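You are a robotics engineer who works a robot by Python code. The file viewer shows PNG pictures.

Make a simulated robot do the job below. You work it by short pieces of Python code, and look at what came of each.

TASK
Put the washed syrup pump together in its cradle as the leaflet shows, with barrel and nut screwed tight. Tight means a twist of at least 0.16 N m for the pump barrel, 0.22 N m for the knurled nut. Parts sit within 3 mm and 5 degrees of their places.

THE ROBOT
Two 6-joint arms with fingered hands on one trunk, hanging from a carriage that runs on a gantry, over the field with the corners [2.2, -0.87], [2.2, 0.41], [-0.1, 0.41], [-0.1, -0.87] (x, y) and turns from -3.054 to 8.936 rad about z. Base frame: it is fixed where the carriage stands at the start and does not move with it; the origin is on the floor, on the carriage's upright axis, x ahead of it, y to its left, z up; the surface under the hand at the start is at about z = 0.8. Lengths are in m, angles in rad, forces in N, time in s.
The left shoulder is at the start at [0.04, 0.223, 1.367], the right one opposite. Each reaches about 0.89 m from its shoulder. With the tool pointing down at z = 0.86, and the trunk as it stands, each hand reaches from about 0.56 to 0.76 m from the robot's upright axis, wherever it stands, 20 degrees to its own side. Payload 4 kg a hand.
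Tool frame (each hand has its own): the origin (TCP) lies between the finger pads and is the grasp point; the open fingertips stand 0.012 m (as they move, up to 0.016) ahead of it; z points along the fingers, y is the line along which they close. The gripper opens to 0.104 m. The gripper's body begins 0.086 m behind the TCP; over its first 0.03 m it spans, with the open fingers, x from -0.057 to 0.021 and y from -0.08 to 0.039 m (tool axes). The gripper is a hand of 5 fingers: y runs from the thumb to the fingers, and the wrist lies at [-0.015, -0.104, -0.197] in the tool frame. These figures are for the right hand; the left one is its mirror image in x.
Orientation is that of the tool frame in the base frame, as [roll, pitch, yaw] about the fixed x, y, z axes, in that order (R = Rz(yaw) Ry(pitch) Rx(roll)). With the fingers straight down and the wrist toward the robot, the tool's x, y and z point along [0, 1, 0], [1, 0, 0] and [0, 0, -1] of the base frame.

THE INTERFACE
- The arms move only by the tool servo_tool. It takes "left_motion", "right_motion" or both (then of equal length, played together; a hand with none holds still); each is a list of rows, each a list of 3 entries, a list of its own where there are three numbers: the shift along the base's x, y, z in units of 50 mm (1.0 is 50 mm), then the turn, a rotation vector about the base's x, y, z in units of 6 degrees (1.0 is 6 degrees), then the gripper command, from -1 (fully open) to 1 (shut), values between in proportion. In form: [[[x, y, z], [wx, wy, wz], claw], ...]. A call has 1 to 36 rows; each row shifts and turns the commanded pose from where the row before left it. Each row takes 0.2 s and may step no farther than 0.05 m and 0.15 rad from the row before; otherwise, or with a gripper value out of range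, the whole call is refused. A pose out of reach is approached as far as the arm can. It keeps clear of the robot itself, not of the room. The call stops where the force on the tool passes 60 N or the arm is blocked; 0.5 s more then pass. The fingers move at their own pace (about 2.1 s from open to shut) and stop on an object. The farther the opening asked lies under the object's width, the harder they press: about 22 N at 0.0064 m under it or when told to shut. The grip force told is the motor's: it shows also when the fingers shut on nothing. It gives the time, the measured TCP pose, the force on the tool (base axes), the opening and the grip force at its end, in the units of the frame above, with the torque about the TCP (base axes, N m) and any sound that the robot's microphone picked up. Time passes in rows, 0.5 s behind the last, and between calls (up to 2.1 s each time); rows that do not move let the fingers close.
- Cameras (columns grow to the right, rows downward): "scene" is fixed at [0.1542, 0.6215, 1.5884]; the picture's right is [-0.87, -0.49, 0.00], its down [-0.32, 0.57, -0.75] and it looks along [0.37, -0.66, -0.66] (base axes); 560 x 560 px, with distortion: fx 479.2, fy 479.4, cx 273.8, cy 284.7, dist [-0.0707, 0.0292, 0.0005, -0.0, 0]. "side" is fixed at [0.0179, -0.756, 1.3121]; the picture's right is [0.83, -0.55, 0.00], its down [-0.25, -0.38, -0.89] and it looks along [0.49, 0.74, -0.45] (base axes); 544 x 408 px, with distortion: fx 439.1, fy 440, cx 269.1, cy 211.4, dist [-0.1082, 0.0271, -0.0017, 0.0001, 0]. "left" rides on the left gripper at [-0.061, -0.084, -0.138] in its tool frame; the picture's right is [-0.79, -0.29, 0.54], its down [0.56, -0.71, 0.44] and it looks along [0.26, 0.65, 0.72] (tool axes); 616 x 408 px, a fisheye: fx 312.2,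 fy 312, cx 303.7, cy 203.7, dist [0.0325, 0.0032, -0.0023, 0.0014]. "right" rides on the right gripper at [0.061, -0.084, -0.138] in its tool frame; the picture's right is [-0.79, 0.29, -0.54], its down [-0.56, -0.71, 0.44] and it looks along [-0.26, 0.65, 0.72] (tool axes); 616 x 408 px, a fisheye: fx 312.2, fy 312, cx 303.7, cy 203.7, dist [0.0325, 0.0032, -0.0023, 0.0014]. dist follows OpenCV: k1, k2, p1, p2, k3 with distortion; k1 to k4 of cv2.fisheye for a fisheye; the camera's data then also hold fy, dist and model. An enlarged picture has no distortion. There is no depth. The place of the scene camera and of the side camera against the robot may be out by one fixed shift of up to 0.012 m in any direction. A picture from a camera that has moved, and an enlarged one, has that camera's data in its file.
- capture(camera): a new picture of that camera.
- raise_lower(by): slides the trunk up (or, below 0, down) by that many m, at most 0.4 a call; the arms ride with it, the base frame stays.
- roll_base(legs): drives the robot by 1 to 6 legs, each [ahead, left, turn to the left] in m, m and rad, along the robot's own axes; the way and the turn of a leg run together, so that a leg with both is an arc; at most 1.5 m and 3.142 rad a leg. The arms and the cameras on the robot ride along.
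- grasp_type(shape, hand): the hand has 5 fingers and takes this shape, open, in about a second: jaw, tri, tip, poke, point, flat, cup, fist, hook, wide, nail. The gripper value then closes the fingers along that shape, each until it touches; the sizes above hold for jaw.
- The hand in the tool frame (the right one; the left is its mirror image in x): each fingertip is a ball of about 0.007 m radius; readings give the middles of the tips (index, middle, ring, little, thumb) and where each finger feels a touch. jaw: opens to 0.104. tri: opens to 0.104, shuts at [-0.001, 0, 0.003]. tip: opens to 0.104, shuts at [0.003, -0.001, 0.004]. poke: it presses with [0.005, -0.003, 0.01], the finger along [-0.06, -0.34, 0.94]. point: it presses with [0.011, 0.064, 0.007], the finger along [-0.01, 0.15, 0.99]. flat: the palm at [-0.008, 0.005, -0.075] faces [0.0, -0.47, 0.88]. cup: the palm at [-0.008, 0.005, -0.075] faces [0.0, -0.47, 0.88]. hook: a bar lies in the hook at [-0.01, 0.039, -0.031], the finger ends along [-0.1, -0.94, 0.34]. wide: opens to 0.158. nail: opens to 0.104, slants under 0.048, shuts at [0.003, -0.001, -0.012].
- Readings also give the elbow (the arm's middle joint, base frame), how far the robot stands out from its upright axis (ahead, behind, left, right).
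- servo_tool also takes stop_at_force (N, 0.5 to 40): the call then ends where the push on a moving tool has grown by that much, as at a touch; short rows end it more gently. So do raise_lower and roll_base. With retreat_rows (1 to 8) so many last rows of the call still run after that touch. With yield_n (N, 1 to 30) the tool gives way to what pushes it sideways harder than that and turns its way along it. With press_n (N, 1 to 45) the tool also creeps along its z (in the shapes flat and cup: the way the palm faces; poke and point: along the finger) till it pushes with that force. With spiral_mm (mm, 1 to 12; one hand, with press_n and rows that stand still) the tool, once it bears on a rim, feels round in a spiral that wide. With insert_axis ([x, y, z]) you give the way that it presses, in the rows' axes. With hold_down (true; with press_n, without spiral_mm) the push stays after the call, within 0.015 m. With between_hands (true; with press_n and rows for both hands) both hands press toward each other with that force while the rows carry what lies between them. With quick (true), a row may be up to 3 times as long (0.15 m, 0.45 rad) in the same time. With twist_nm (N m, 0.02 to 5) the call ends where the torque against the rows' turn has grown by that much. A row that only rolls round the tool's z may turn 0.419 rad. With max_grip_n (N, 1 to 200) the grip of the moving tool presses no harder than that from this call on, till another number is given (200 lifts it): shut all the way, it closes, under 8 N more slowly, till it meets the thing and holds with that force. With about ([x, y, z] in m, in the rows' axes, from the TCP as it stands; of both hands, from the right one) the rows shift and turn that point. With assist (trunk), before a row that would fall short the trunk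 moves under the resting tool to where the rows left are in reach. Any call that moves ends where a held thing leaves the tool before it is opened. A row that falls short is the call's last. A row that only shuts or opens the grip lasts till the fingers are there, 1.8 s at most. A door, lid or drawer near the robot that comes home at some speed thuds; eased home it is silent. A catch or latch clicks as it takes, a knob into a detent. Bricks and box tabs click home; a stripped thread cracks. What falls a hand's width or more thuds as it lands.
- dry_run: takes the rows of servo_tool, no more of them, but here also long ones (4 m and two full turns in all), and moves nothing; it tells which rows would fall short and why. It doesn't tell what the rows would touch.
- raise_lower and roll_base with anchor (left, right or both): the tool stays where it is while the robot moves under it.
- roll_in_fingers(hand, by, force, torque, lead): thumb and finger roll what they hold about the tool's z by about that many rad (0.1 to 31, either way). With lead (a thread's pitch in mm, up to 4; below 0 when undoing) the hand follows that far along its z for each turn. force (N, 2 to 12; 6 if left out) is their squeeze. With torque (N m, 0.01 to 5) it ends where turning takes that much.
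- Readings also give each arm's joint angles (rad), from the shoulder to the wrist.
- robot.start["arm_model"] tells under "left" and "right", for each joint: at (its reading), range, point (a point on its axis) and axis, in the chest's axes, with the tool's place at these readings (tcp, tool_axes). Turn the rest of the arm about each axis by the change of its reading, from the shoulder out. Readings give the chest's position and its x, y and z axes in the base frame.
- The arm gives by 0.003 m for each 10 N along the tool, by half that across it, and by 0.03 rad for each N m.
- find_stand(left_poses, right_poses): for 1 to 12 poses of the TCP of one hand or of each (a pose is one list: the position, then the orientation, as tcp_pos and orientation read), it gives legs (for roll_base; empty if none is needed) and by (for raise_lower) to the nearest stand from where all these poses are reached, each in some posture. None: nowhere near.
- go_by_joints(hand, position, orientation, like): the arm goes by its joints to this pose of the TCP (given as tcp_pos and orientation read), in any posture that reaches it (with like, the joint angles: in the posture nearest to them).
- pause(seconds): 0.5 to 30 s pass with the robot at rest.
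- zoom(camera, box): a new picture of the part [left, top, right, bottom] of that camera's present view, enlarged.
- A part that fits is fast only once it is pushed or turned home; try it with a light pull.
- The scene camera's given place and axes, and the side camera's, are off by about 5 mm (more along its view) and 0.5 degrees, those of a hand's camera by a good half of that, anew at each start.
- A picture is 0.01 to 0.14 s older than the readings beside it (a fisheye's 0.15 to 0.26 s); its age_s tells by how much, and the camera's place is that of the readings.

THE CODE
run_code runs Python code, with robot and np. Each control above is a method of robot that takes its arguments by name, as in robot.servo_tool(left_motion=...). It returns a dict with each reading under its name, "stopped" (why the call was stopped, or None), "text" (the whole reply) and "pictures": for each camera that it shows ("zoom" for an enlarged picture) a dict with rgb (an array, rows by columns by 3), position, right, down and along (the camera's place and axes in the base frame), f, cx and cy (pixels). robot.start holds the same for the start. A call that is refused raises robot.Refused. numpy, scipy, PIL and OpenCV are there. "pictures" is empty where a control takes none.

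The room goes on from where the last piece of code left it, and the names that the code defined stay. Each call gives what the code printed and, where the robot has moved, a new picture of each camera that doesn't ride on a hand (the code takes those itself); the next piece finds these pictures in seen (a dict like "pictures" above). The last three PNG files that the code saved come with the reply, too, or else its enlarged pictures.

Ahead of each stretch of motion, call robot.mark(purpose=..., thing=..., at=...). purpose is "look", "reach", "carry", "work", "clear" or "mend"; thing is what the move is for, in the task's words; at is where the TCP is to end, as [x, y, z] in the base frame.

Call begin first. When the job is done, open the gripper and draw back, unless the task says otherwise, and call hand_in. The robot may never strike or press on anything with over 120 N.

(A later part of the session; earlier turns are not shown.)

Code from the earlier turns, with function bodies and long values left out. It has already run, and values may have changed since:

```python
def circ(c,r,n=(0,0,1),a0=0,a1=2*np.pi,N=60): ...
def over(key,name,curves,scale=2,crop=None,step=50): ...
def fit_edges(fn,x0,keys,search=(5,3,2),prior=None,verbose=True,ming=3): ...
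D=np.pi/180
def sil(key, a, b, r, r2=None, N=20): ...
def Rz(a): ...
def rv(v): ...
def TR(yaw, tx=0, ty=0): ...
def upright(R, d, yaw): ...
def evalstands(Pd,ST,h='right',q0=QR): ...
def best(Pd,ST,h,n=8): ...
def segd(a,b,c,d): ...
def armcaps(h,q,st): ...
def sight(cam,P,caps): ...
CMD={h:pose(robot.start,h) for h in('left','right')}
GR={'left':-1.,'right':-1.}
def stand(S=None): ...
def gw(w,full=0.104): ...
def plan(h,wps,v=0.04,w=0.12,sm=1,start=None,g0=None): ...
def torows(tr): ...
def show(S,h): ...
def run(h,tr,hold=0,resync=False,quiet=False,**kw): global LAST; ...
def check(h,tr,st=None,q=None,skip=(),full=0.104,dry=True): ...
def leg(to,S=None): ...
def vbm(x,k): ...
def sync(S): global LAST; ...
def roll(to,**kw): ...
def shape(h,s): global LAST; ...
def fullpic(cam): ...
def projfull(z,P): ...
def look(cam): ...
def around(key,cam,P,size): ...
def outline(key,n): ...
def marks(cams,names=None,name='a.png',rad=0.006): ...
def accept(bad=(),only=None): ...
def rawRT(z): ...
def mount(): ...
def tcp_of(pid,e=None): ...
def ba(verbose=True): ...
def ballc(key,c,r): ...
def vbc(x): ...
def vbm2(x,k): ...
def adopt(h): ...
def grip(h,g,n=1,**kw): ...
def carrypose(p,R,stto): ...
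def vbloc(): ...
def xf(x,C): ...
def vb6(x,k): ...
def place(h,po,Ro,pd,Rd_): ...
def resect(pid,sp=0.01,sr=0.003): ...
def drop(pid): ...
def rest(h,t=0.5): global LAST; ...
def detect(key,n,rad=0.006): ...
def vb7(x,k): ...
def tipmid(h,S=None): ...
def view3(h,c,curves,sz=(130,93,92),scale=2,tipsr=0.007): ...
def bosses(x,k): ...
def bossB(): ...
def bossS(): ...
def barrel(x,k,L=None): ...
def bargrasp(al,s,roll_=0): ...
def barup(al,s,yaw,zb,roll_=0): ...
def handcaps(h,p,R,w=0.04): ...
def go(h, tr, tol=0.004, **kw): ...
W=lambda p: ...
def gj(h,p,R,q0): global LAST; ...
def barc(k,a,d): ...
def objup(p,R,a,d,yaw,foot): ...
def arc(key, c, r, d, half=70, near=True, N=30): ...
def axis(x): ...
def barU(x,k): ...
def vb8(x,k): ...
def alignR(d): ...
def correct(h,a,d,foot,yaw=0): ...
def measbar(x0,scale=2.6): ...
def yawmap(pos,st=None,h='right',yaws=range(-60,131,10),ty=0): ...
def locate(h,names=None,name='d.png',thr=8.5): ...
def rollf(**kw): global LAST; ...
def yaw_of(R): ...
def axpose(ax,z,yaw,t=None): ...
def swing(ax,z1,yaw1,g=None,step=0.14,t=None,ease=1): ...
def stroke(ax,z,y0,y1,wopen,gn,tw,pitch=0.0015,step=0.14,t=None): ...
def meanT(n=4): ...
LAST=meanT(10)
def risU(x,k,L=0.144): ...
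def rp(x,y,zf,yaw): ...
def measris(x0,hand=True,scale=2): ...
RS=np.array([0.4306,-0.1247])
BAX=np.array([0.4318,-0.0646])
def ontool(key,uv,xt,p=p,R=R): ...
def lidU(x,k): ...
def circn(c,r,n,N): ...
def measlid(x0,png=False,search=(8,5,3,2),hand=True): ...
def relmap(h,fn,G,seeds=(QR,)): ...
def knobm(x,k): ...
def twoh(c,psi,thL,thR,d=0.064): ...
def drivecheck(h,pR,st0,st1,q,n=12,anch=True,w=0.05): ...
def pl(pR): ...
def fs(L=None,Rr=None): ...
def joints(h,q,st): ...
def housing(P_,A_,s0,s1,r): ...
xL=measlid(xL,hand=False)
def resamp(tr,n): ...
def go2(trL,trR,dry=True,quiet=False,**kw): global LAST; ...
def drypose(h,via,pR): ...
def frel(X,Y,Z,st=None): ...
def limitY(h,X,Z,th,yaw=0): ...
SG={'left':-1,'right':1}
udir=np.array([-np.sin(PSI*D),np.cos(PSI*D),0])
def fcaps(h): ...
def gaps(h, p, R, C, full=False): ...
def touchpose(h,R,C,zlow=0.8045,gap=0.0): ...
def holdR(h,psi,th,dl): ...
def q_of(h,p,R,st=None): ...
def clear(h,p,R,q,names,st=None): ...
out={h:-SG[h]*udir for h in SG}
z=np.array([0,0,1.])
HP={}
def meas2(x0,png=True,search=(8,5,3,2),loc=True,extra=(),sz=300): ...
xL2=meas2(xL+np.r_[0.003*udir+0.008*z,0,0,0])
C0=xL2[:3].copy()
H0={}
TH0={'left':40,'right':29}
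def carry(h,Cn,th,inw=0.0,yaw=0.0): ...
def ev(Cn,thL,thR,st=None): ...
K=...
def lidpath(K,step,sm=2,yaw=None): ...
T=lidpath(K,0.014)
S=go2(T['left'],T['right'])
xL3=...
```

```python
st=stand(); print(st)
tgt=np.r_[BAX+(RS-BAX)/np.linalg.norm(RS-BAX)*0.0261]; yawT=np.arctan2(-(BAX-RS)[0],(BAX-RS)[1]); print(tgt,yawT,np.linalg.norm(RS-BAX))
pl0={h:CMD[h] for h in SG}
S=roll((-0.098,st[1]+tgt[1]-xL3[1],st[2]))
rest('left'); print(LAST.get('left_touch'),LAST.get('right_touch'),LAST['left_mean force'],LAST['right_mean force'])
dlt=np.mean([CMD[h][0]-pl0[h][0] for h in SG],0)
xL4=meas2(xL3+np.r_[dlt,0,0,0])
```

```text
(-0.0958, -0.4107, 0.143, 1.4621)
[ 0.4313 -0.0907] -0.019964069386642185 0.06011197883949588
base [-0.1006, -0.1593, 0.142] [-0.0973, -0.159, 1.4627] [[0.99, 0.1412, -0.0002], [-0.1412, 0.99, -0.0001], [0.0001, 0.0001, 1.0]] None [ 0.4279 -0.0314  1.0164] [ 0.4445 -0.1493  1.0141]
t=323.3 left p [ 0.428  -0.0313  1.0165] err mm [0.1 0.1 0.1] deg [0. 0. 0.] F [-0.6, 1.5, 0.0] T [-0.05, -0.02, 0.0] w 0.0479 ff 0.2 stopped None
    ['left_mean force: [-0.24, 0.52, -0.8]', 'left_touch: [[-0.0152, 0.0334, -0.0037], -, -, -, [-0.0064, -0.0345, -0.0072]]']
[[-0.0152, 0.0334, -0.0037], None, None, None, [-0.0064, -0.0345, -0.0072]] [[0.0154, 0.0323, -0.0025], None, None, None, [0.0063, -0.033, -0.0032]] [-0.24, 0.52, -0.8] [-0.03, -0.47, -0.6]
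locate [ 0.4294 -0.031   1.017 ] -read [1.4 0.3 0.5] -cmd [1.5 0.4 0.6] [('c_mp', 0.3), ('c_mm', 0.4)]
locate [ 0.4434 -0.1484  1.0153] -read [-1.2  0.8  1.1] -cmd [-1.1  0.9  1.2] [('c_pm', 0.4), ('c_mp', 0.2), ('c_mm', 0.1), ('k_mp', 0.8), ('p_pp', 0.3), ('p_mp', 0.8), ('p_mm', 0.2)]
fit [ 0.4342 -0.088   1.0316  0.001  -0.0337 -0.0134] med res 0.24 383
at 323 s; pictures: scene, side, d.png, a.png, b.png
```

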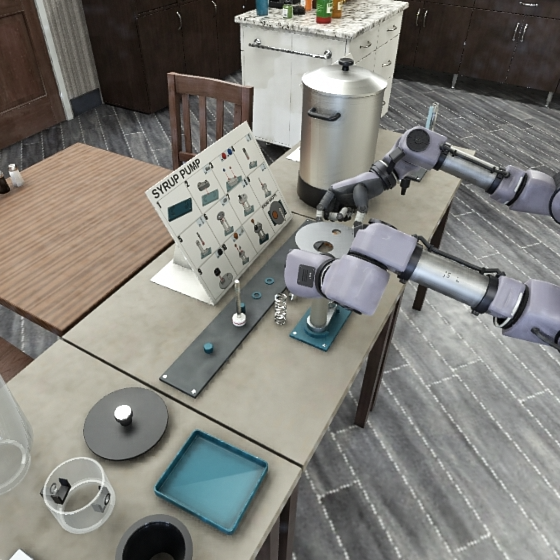

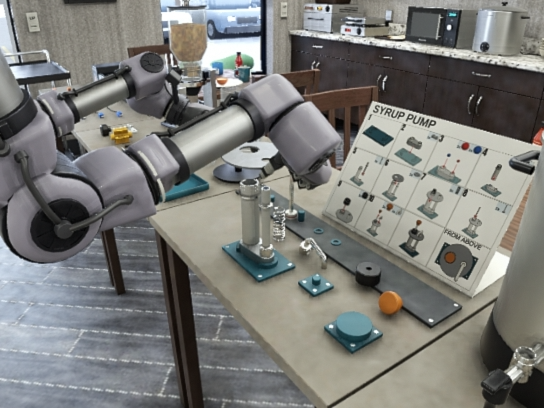

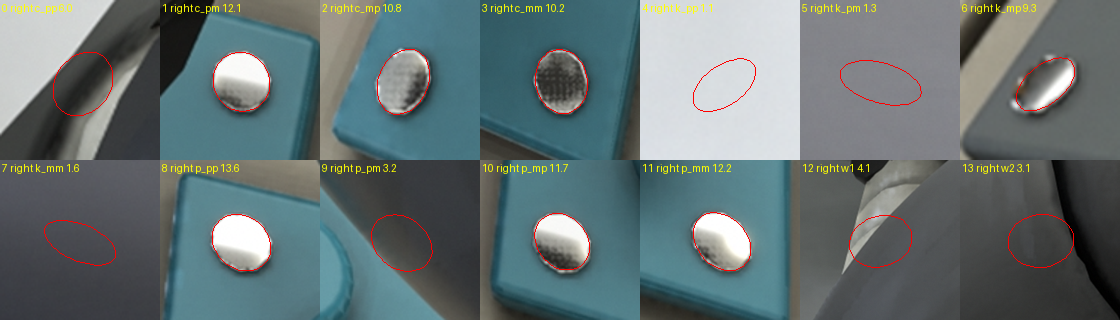

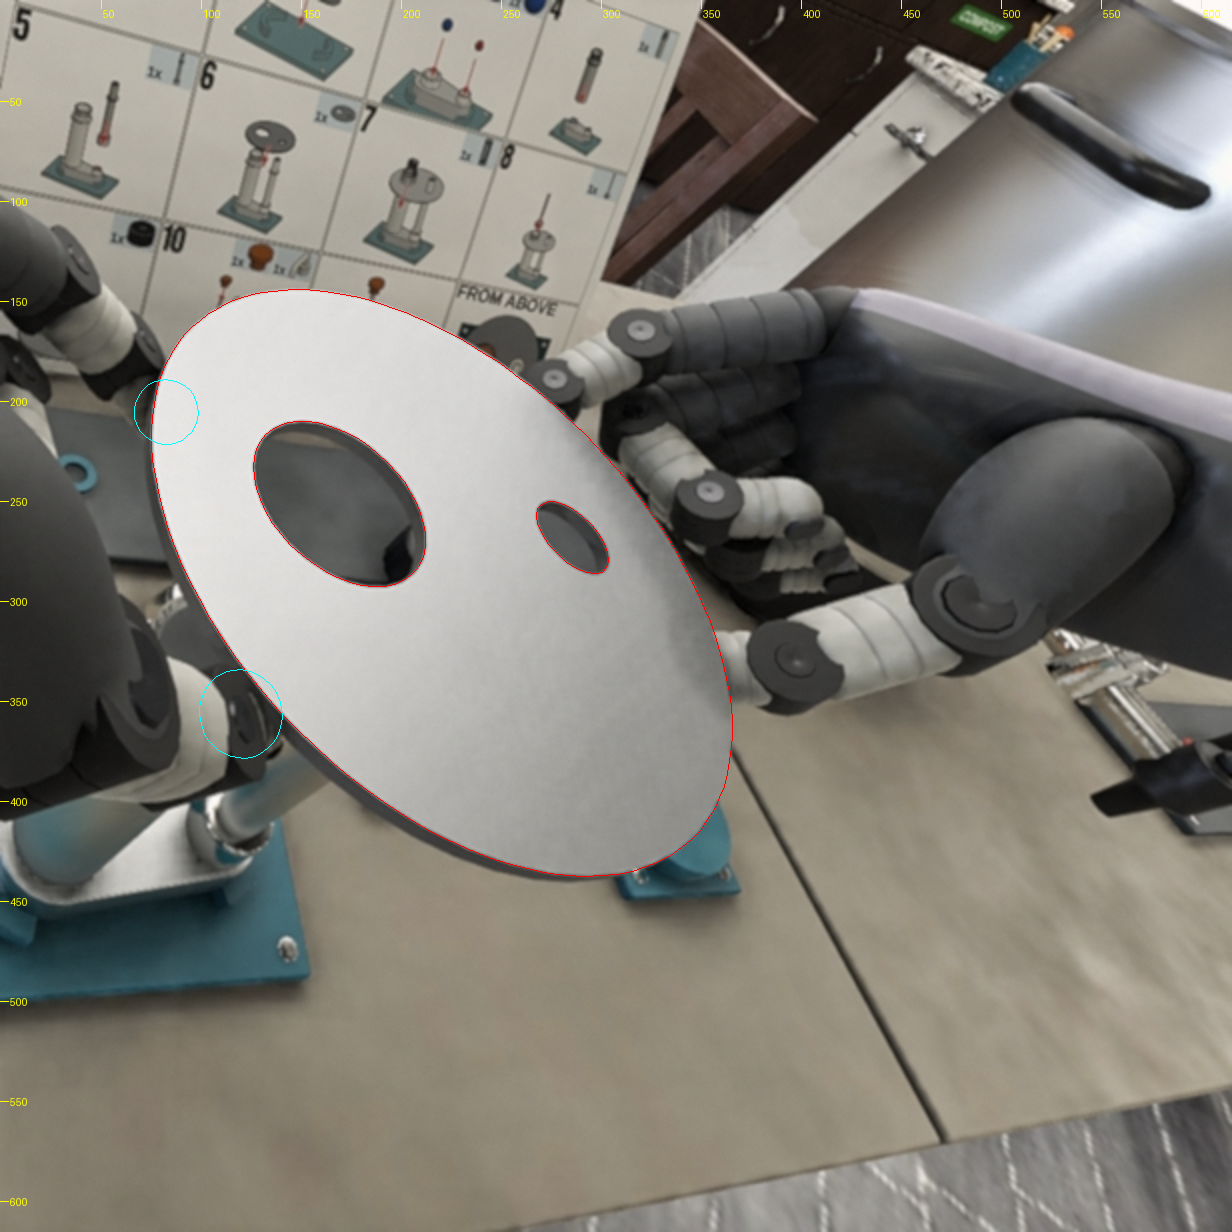

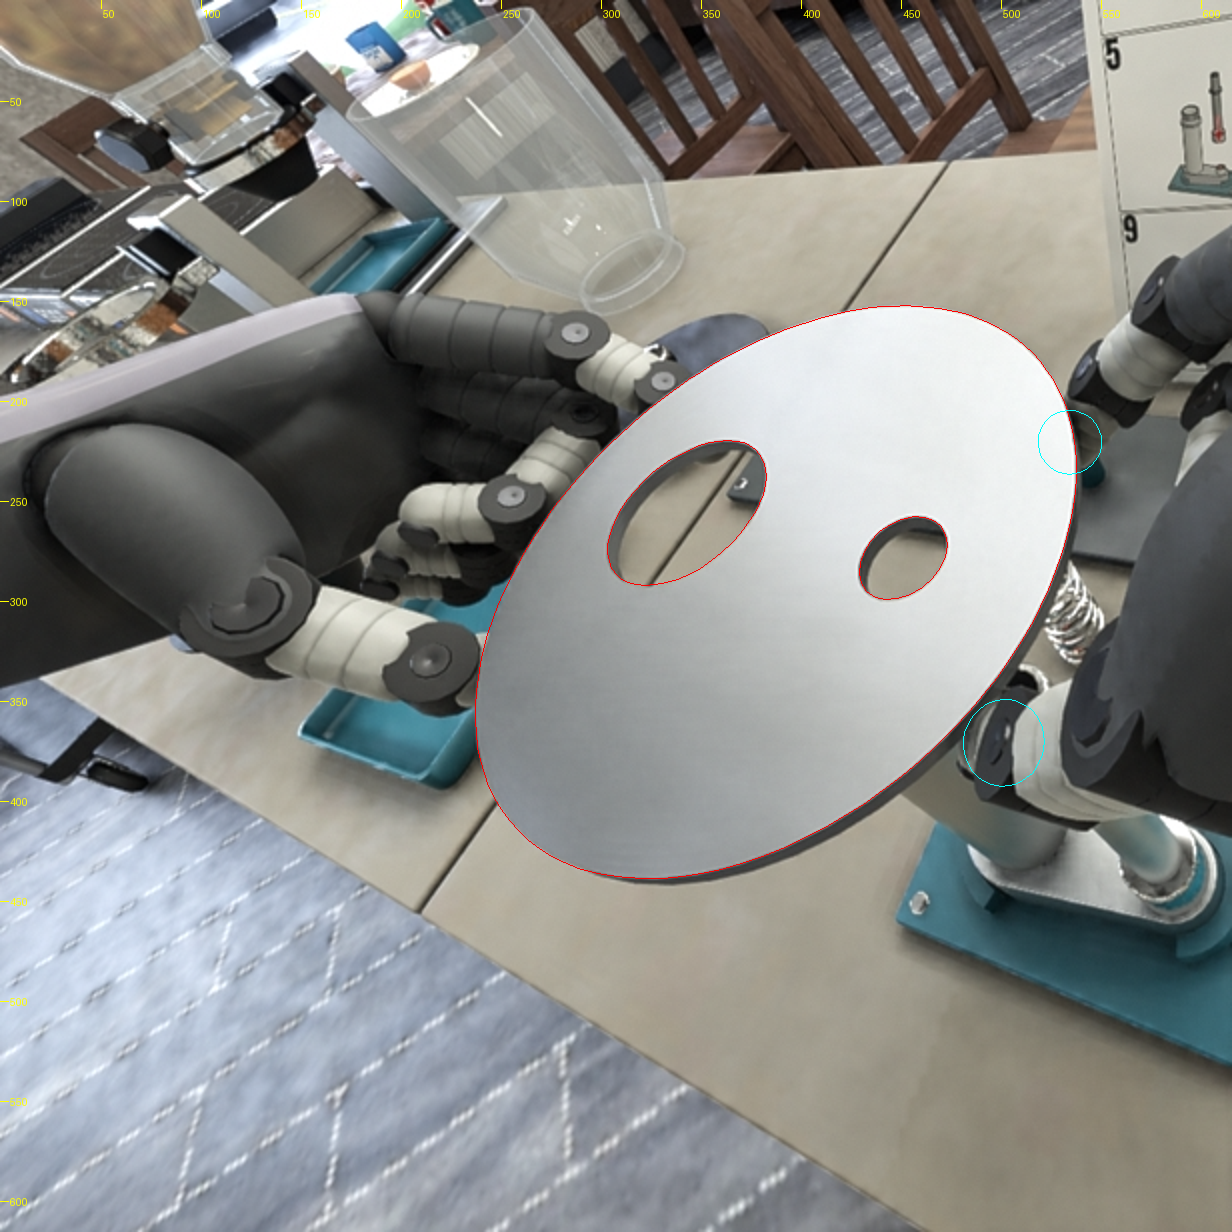

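```python
look('scene'); look('side')
around('sc','scene',np.array([0.431,-0.09,1.02]),110); around('sd','side',np.array([0.431,-0.09,1.0]),110)
xa=fit_edges(lidU,xL4,['sc','sd'],search=(5,3,2))
xb=fit_edges(lidU,xL4,['sc','sd','h_left','h_right'],search=(5,3,2))
def barT(x,k):
    c=np.r_[x[:3]]; return [circ(c,x[3],N=40)]+sil(k,c-[0,0,0.003],c-[0,0,0.018],x[4],N=12)+sil(k,c-[0,0,0.032],c-[0,0,0.06],0.0185,N=16)
def risT(x,k):
    c=np.r_[x[:3]]; return [circ(c,x[3],N=30)]+sil(k,c-[0,0,0.003],c-[0,0,0.025],x[4],N=16)
around('sd_p2','side',np.array([0.431,-0.09,0.95]),70)
xB=fit_edges(barT,np.r_[BAX,0.966,0.0155,0.018],['sc_pump','sd_p2'],search=(4,3,2))
xR=fit_edges(risT,np.r_[RS,0.975,0.0062,0.0085],['sc_pump','sd_p2'],search=(4,3,2))
over('sc_pump','a.png',[(c,(255,0,0)) for c in barT(xB,'sc_pump')+risT(xR,'sc_pump')],scale=2)
over('sd_p2','b.png',[(c,(255,0,0)) for c in barT(xB,'sd_p2')+risT(xR,'sd_p2')],scale=2)
over('sd','c.png',[(c,(255,0,0)) for c in lidU(xb,'sd')],scale=2)
```

```text
fit [ 0.4339 -0.0882  1.0317  0.0015 -0.0344 -0.0132] med res 0.23 259
fit [ 0.4341 -0.088   1.0316  0.0005 -0.0337 -0.0135] med res 0.25 648
fit [ 0.4317 -0.0648  0.9657  0.0164  0.0187] med res 0.35 175
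fit [ 0.4304 -0.1248  0.9758  0.0061  0.0085] med res 0.25 118
at 323 s; pictures: a.png, b.png, c.png
```

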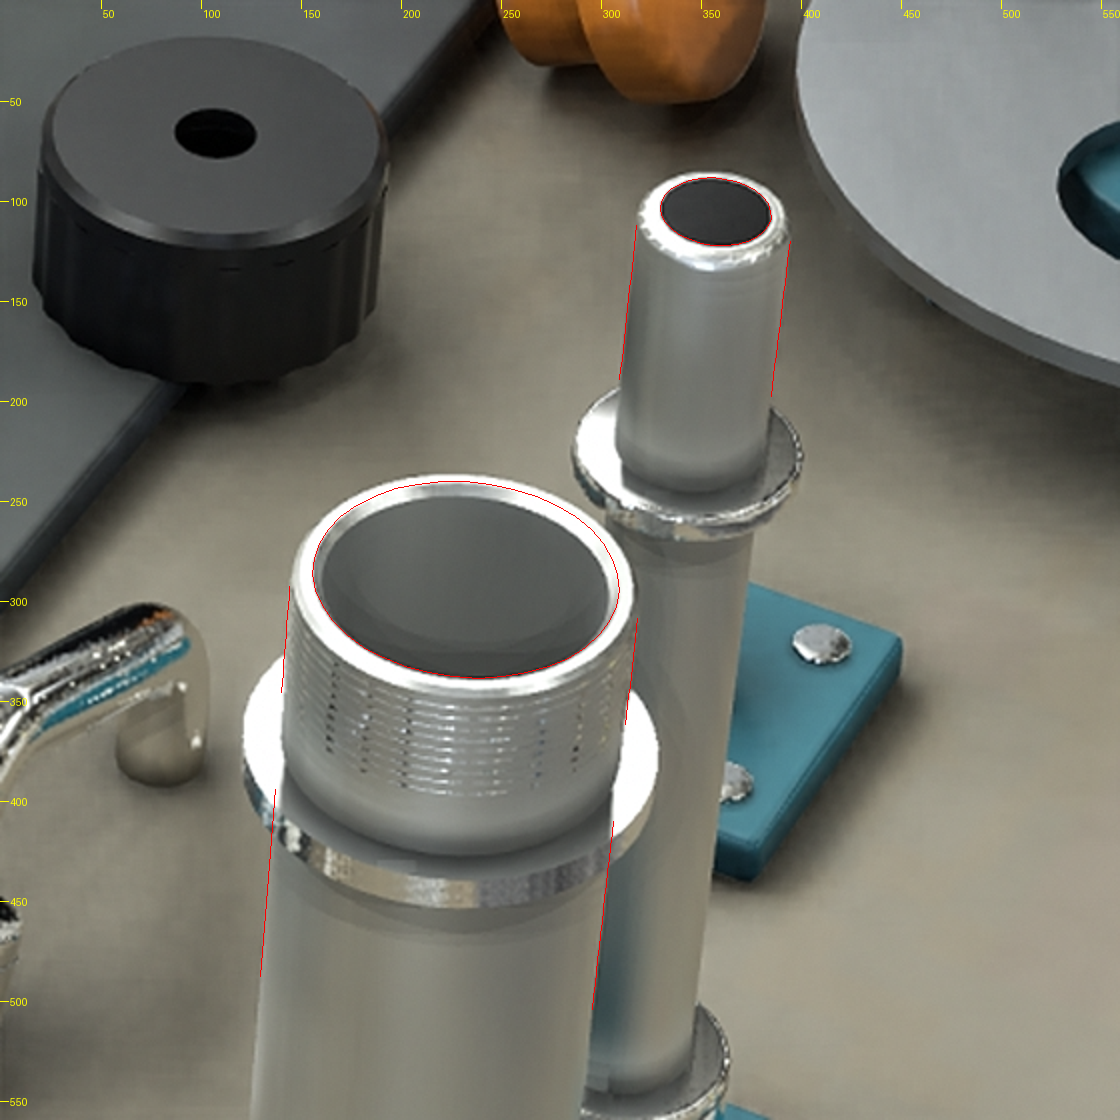

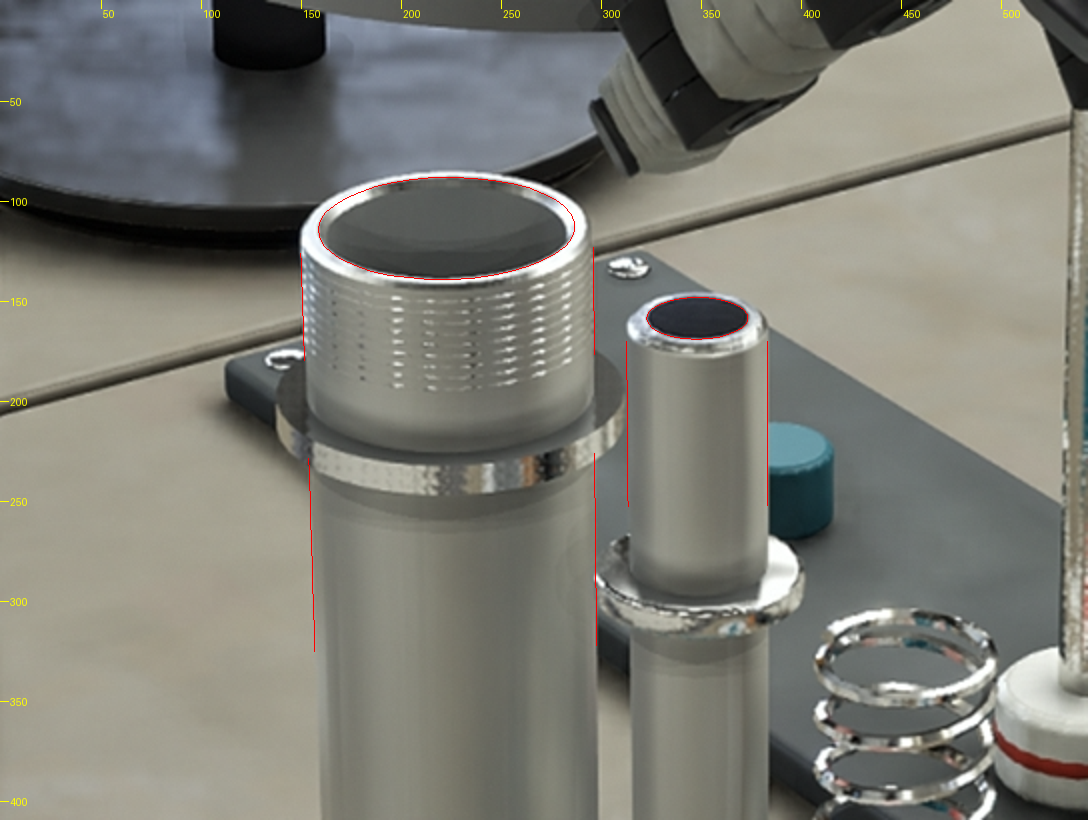

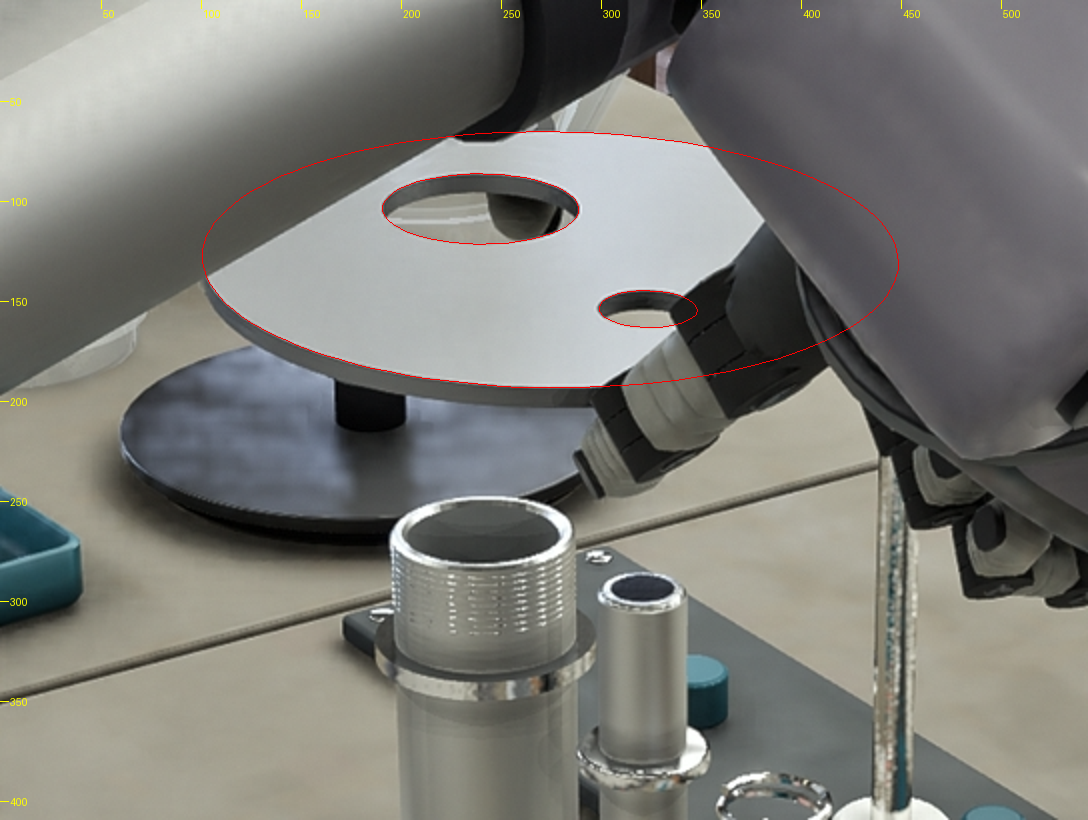

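```python
BAX=xB[:2].copy(); RS=xR[:2].copy()
tgt=(BAX*0.034+RS*0.0261)/0.0601; yawT=np.arctan2(-(BAX-RS)[0],(BAX-RS)[1]); print(tgt,yawT)
def lidR(x):
    c,n=axis(x); ey=np.array([-np.sin(x[5]),np.cos(x[5]),0]); ey=ey-n*(ey@n); ey/=np.linalg.norm(ey); return np.c_[np.cross(ey,n),ey,n]
def rigid(x0,goals,step,sm=1):
    tr=plan('left',[(g[:3],lidR(g),0,s) for g,s in zip(goals,step)],start=(x0[:3],lidR(x0)),g0=0,sm=sm,w=0.03)
    R0_=lidR(x0)
    return {h:[(c+R@R0_.T@(CMD[h][0]-x0[:3]),R@R0_.T@CMD[h][1],GR[h]) for c,R,g in tr] for h in SG}
x0=(xa+xb)/2
T=rigid(x0,[np.r_[tgt,1.0,0,0,yawT],np.r_[tgt,0.9835,0,0,yawT]],[0.012,0.007])
for h in SG: check(h,T[h],dry=False)
S=go2(T['left'],T['right'])
def measall(x0,png=True):
    rest('left'); print(LAST.get('left_touch'),LAST.get('right_touch'),LAST['left_mean force'],LAST['right_mean force'])
    xh=meas2(x0,png=False,search=(8,5,3,2),sz=220)
    look('scene'); look('side'); around('sc','scene',x0[:3],100); around('sd','side',x0[:3],110)
    xf=fit_edges(lidU,xh,['sc','sd'],search=(5,3,2))
    if png:
        for k,n in zip(['h_left','h_right','sd'],'abc'):
            over(k,n+'.png',[(c,(255,0,0)) for c in lidU(xh,k)]+[(c,(0,255,0)) for c in barT(xB,k)[:1]+risT(xR,k)[:1]],scale=2)
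    for x in (xh,xf):
        Rl=lidR(x); print('big',((x[:3]+0.0261*Rl[:,1]-0.004*Rl[:,2])[:2]-BAX)*1000,'small',((x[:3]-0.034*Rl[:,1]-0.004*Rl[:,2])[:2]-RS)*1000)
    return xh,xf
xh,xf=measall(np.r_[tgt,0.9835,0,0,yawT])
```

```text
[ 0.4311 -0.0908] -0.02292580562967941
rows 7 margin 0.06 sv 0.094 ikerr 0.0000 dq 0.04 q [ 0.15 -0.11  0.    1.48  0.77 -0.99  0.16] {'barrel': (0.014, 'ix1', 7)}
rows 7 margin 0.07 sv 0.103 ikerr 0.0000 dq 0.02 q [ 0.13 -0.12  0.    1.56  0.62 -1.02  0.23] {'riser': (0.016, 'th1', 7), 'barrel': (0.059, 'ix1', 7)}
t=325.1 left p [ 0.4268 -0.0335  0.966 ] err mm [-0.3  0.8 -0.9] deg [ 0.02 -0.1   0.01] F [0.3, 0.6, -0.3] T [-0.01, 0.0, 0.01] w 0.0512 ff 0.0 stopped None
    ["left joints allow a turn about the tool's z of: [1.222, -0.349]", "right joints allow a turn about the tool's z of: [0.175, -1.396]", 'left_touch: [[-0.0148, 0.0331, -0.004], -, -, -, [-0.0071, -0.0351, -0.0064]]']
t=325.1 right p [ 0.4392 -0.1518  0.9696] err mm [-0.8 -0.1  0.4] deg [-0.15 -0.09  0.03] F [1.3, 0.2, -0.4] T [-0.01, 0.02, 0.0] w 0.05 ff 0.1 stopped None
    ["left joints allow a turn about the tool's z of: [1.222, -0.349]", "right joints allow a turn about the tool's z of: [0.175, -1.396]", 'right_touch: [[0.0156, 0.0318, -0.0013], -, -, -, [0.0066, -0.0332, -0.002]]']
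t=325.6 left p [ 0.4266 -0.0336  0.966 ] err mm [-0.5  0.7 -0.9] deg [ 0.02 -0.1   0.12] F [0.8, 0.5, -0.4] T [0.0, -0.01, 0.01] w 0.0481 ff 0.0 stopped None
    ['left_mean force: [-0.14, 0.56, -0.61]', 'left_touch: [[-0.0157, 0.0328, -0.0035], -, -, -, [-0.0074, -0.0354, -0.0059]]']
[[-0.0157, 0.0328, -0.0035], None, None, None, [-0.0074, -0.0354, -0.0059]] [[0.015, 0.0312, -0.0032], None, None, None, [0.0078, -0.033, -0.0026]] [-0.14, 0.56, -0.61] [0.15, -0.31, -0.51]
locate [ 0.4275 -0.0337  0.9666] -read [ 0.9 -0.1  0.6] -cmd [ 0.4  0.6 -0.3] [('c_mp', 0.3), ('c_mm', 0.1), ('k_pp', 0.1), ('w1', 0.7)]
locate [ 0.4401 -0.152   0.9692] -read [ 0.9 -0.3 -0.6] -cmd [ 0.1 -0.3  0. ] [('c_mp', 0.6), ('c_mm', 0.6), ('k_pp', 0.4), ('p_pp', 0.2), ('p_mp', 0.7), ('p_mm', 0.1), ('w1', 10.3)]
fit [ 0.4316 -0.0905  0.9829 -0.0024  0.003  -0.0258] med res 0.24 384
fit [ 0.4313 -0.0907  0.9829 -0.0037  0.0022 -0.0255] med res 0.24 290
big [0.5277 0.3738] small [0.3518 0.2412]
big [0.1847 0.1748] small [0.0282 0.0416]
at 326 s; pictures: scene, side, a.png, b.png, c.png
```

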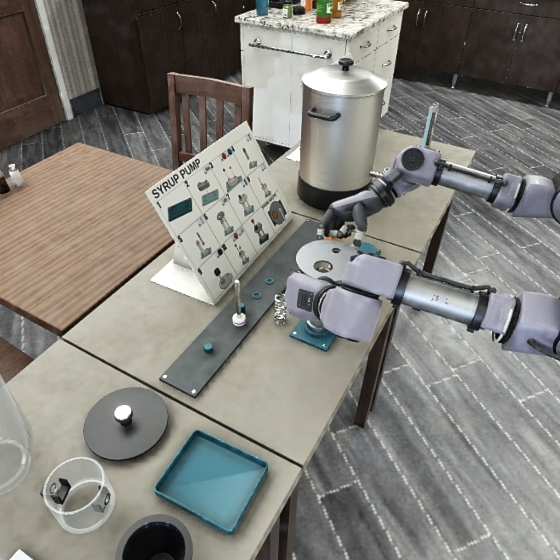

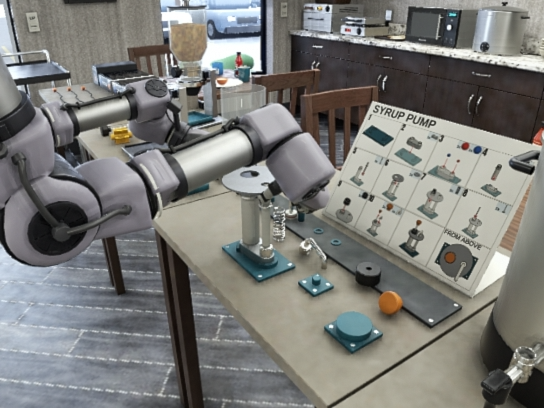

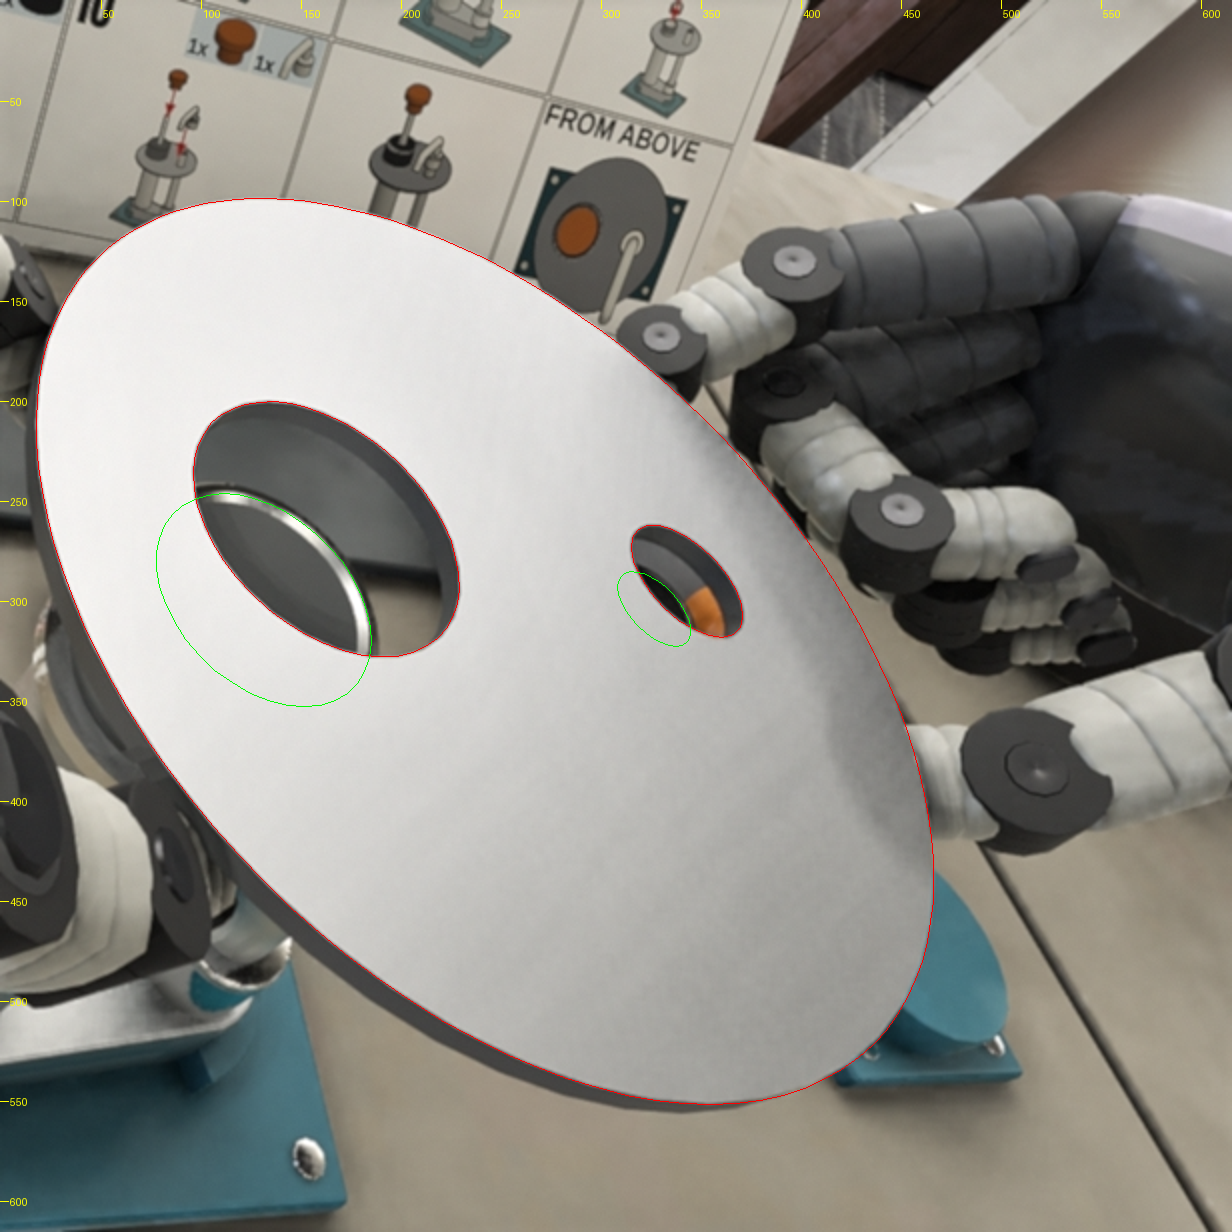

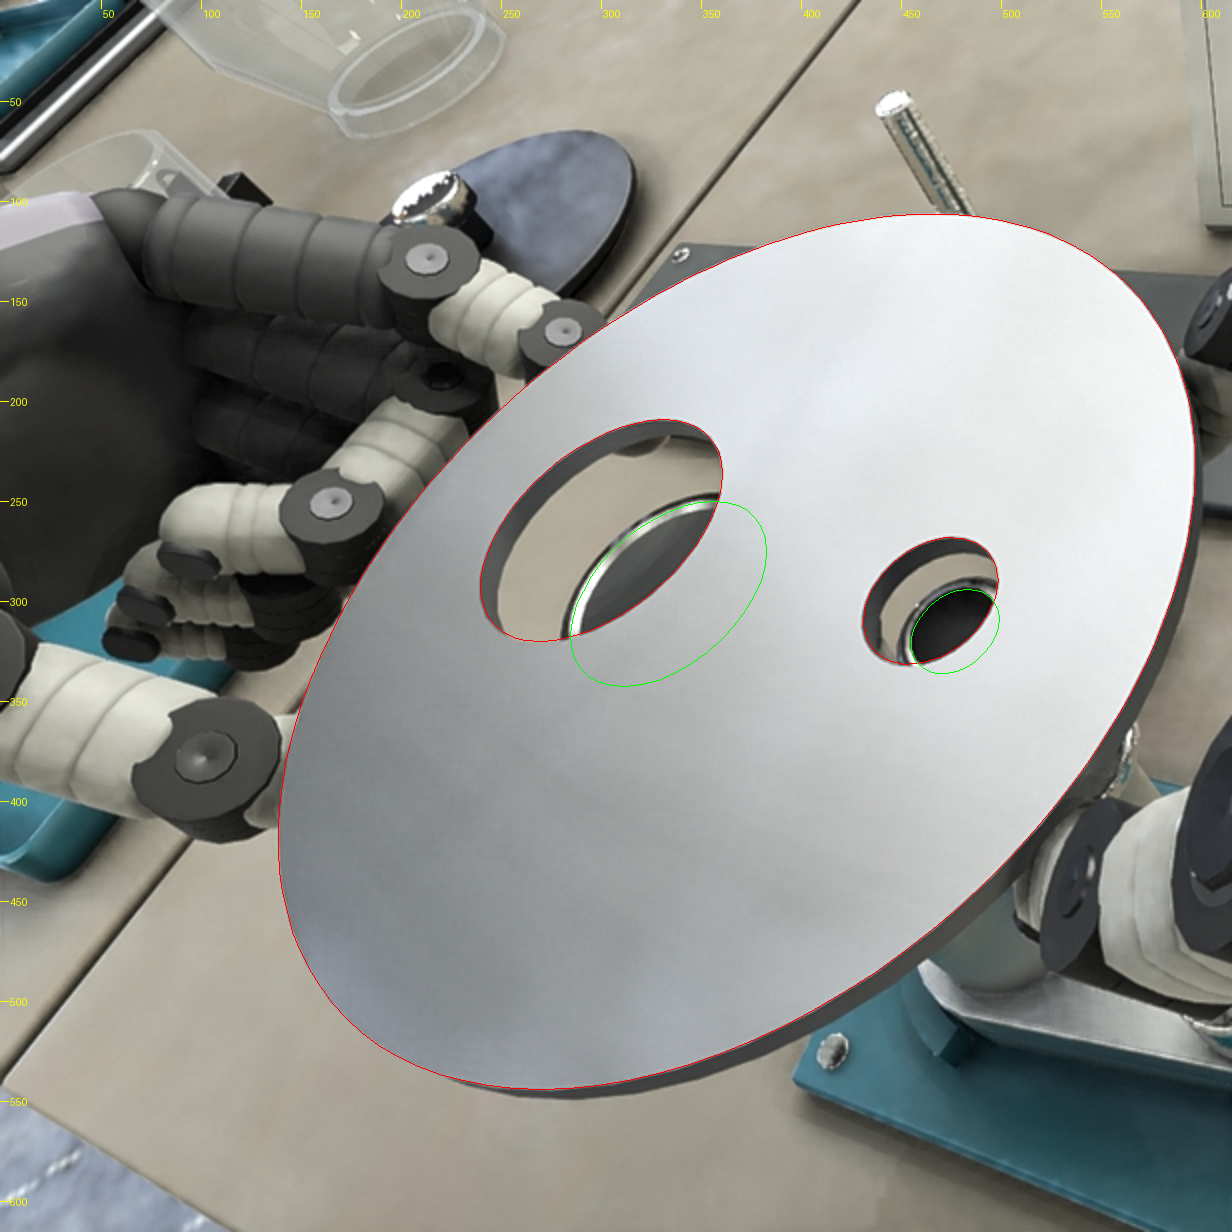

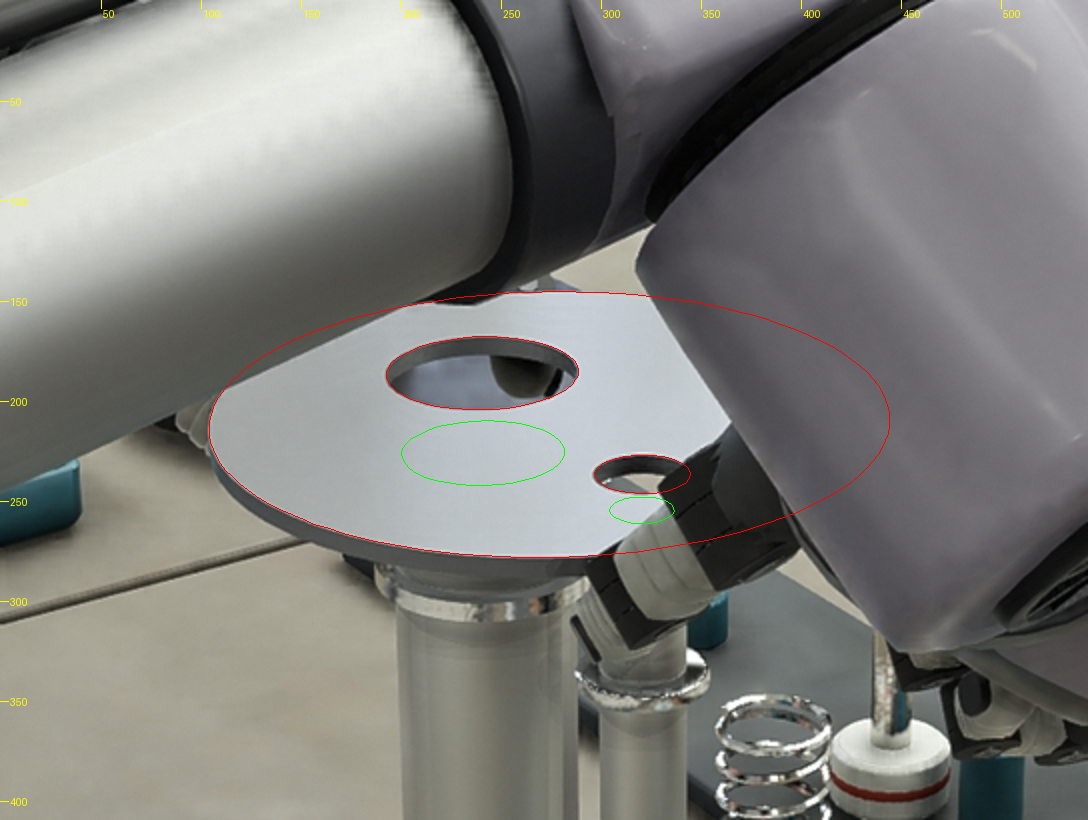

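```python
x0=xh*0.35+xf*0.65
T=rigid(x0,[np.r_[tgt,0.9645,0,0,yawT]],[0.0025])
S=go2(T['left'],T['right'])
xh,xf=measall(np.r_[tgt,0.9645,0,0,yawT])
```

```text
t=327.9 left p [ 0.4251 -0.0326  0.9473] err mm [-1.9  1.3 -1. ] deg [-0.02 -0.17 -0.04] F [0.6, 0.9, -0.6] T [0.01, 0.0, 0.0] w 0.05 ff 0.0 stopped None
    ["left joints allow a turn about the tool's z of: [1.047, -0.349]", "right joints allow a turn about the tool's z of: [0.349, -1.222]", 'left_touch: [[-0.0147, 0.0325, -0.0051], -, -, -, [-0.008, -0.0348, -0.0056]]']
t=327.9 right p [ 0.4391 -0.1517  0.9498] err mm [-0.9  0.4 -0.8] deg [-0.07 -0.15 -0.03] F [0.5, 0.2, -0.8] T [0.02, -0.01, -0.01] w 0.0513 ff 0.0 stopped None
    ["left joints allow a turn about the tool's z of: [1.047, -0.349]", "right joints allow a turn about the tool's z of: [0.349, -1.222]", 'right_touch: [-, -, -, -, [0.0066, -0.0331, -0.0036]]']
t=328.4 left p [ 0.4251 -0.0327  0.9473] err mm [-1.9  1.2 -1. ] deg [-0.02 -0.17 -0.04] F [-0.1, -0.4, 0.2] T [0.03, 0.0, 0.03] w 0.0505 ff 0.1 stopped None
    ['left_mean force: [0.41, 0.19, -0.58]', 'left_touch: [[-0.0155, 0.0331, -0.005], -, -, -, -]']
[[-0.0155, 0.0331, -0.005], None, None, None, None] [None, None, None, None, [0.0066, -0.0321, -0.0013]] [0.41, 0.19, -0.58] [-0.38, -0.22, -0.44]
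locate [ 0.4259 -0.0339  0.9481] -read [ 0.8 -1.2  0.8] -cmd [-1.1 -0.1 -0.2] [('c_mp', 0.3), ('c_mm', 0.4), ('k_pp', 0.6)]
locate [ 0.4396 -0.1515  0.9503] -read [0.6 0.1 0.7] -cmd [-0.4  0.6 -0.3] [('c_mm', 0.2), ('k_pp', 1.0), ('p_pp', 0.1), ('p_mp', 0.6)]
fit [ 0.4312 -0.09    0.9644 -0.0063 -0.008  -0.0255] med res 0.28 372
fit [ 0.4309 -0.0902  0.9645 -0.0094 -0.0069 -0.026 ] med res 0.26 270
big [0.11   0.9608] small [-0.0459  0.8295]
big [-0.1169  0.7558] small [-0.3002  0.6247]
at 328 s; pictures: scene, side, a.png, b.png, c.png
```

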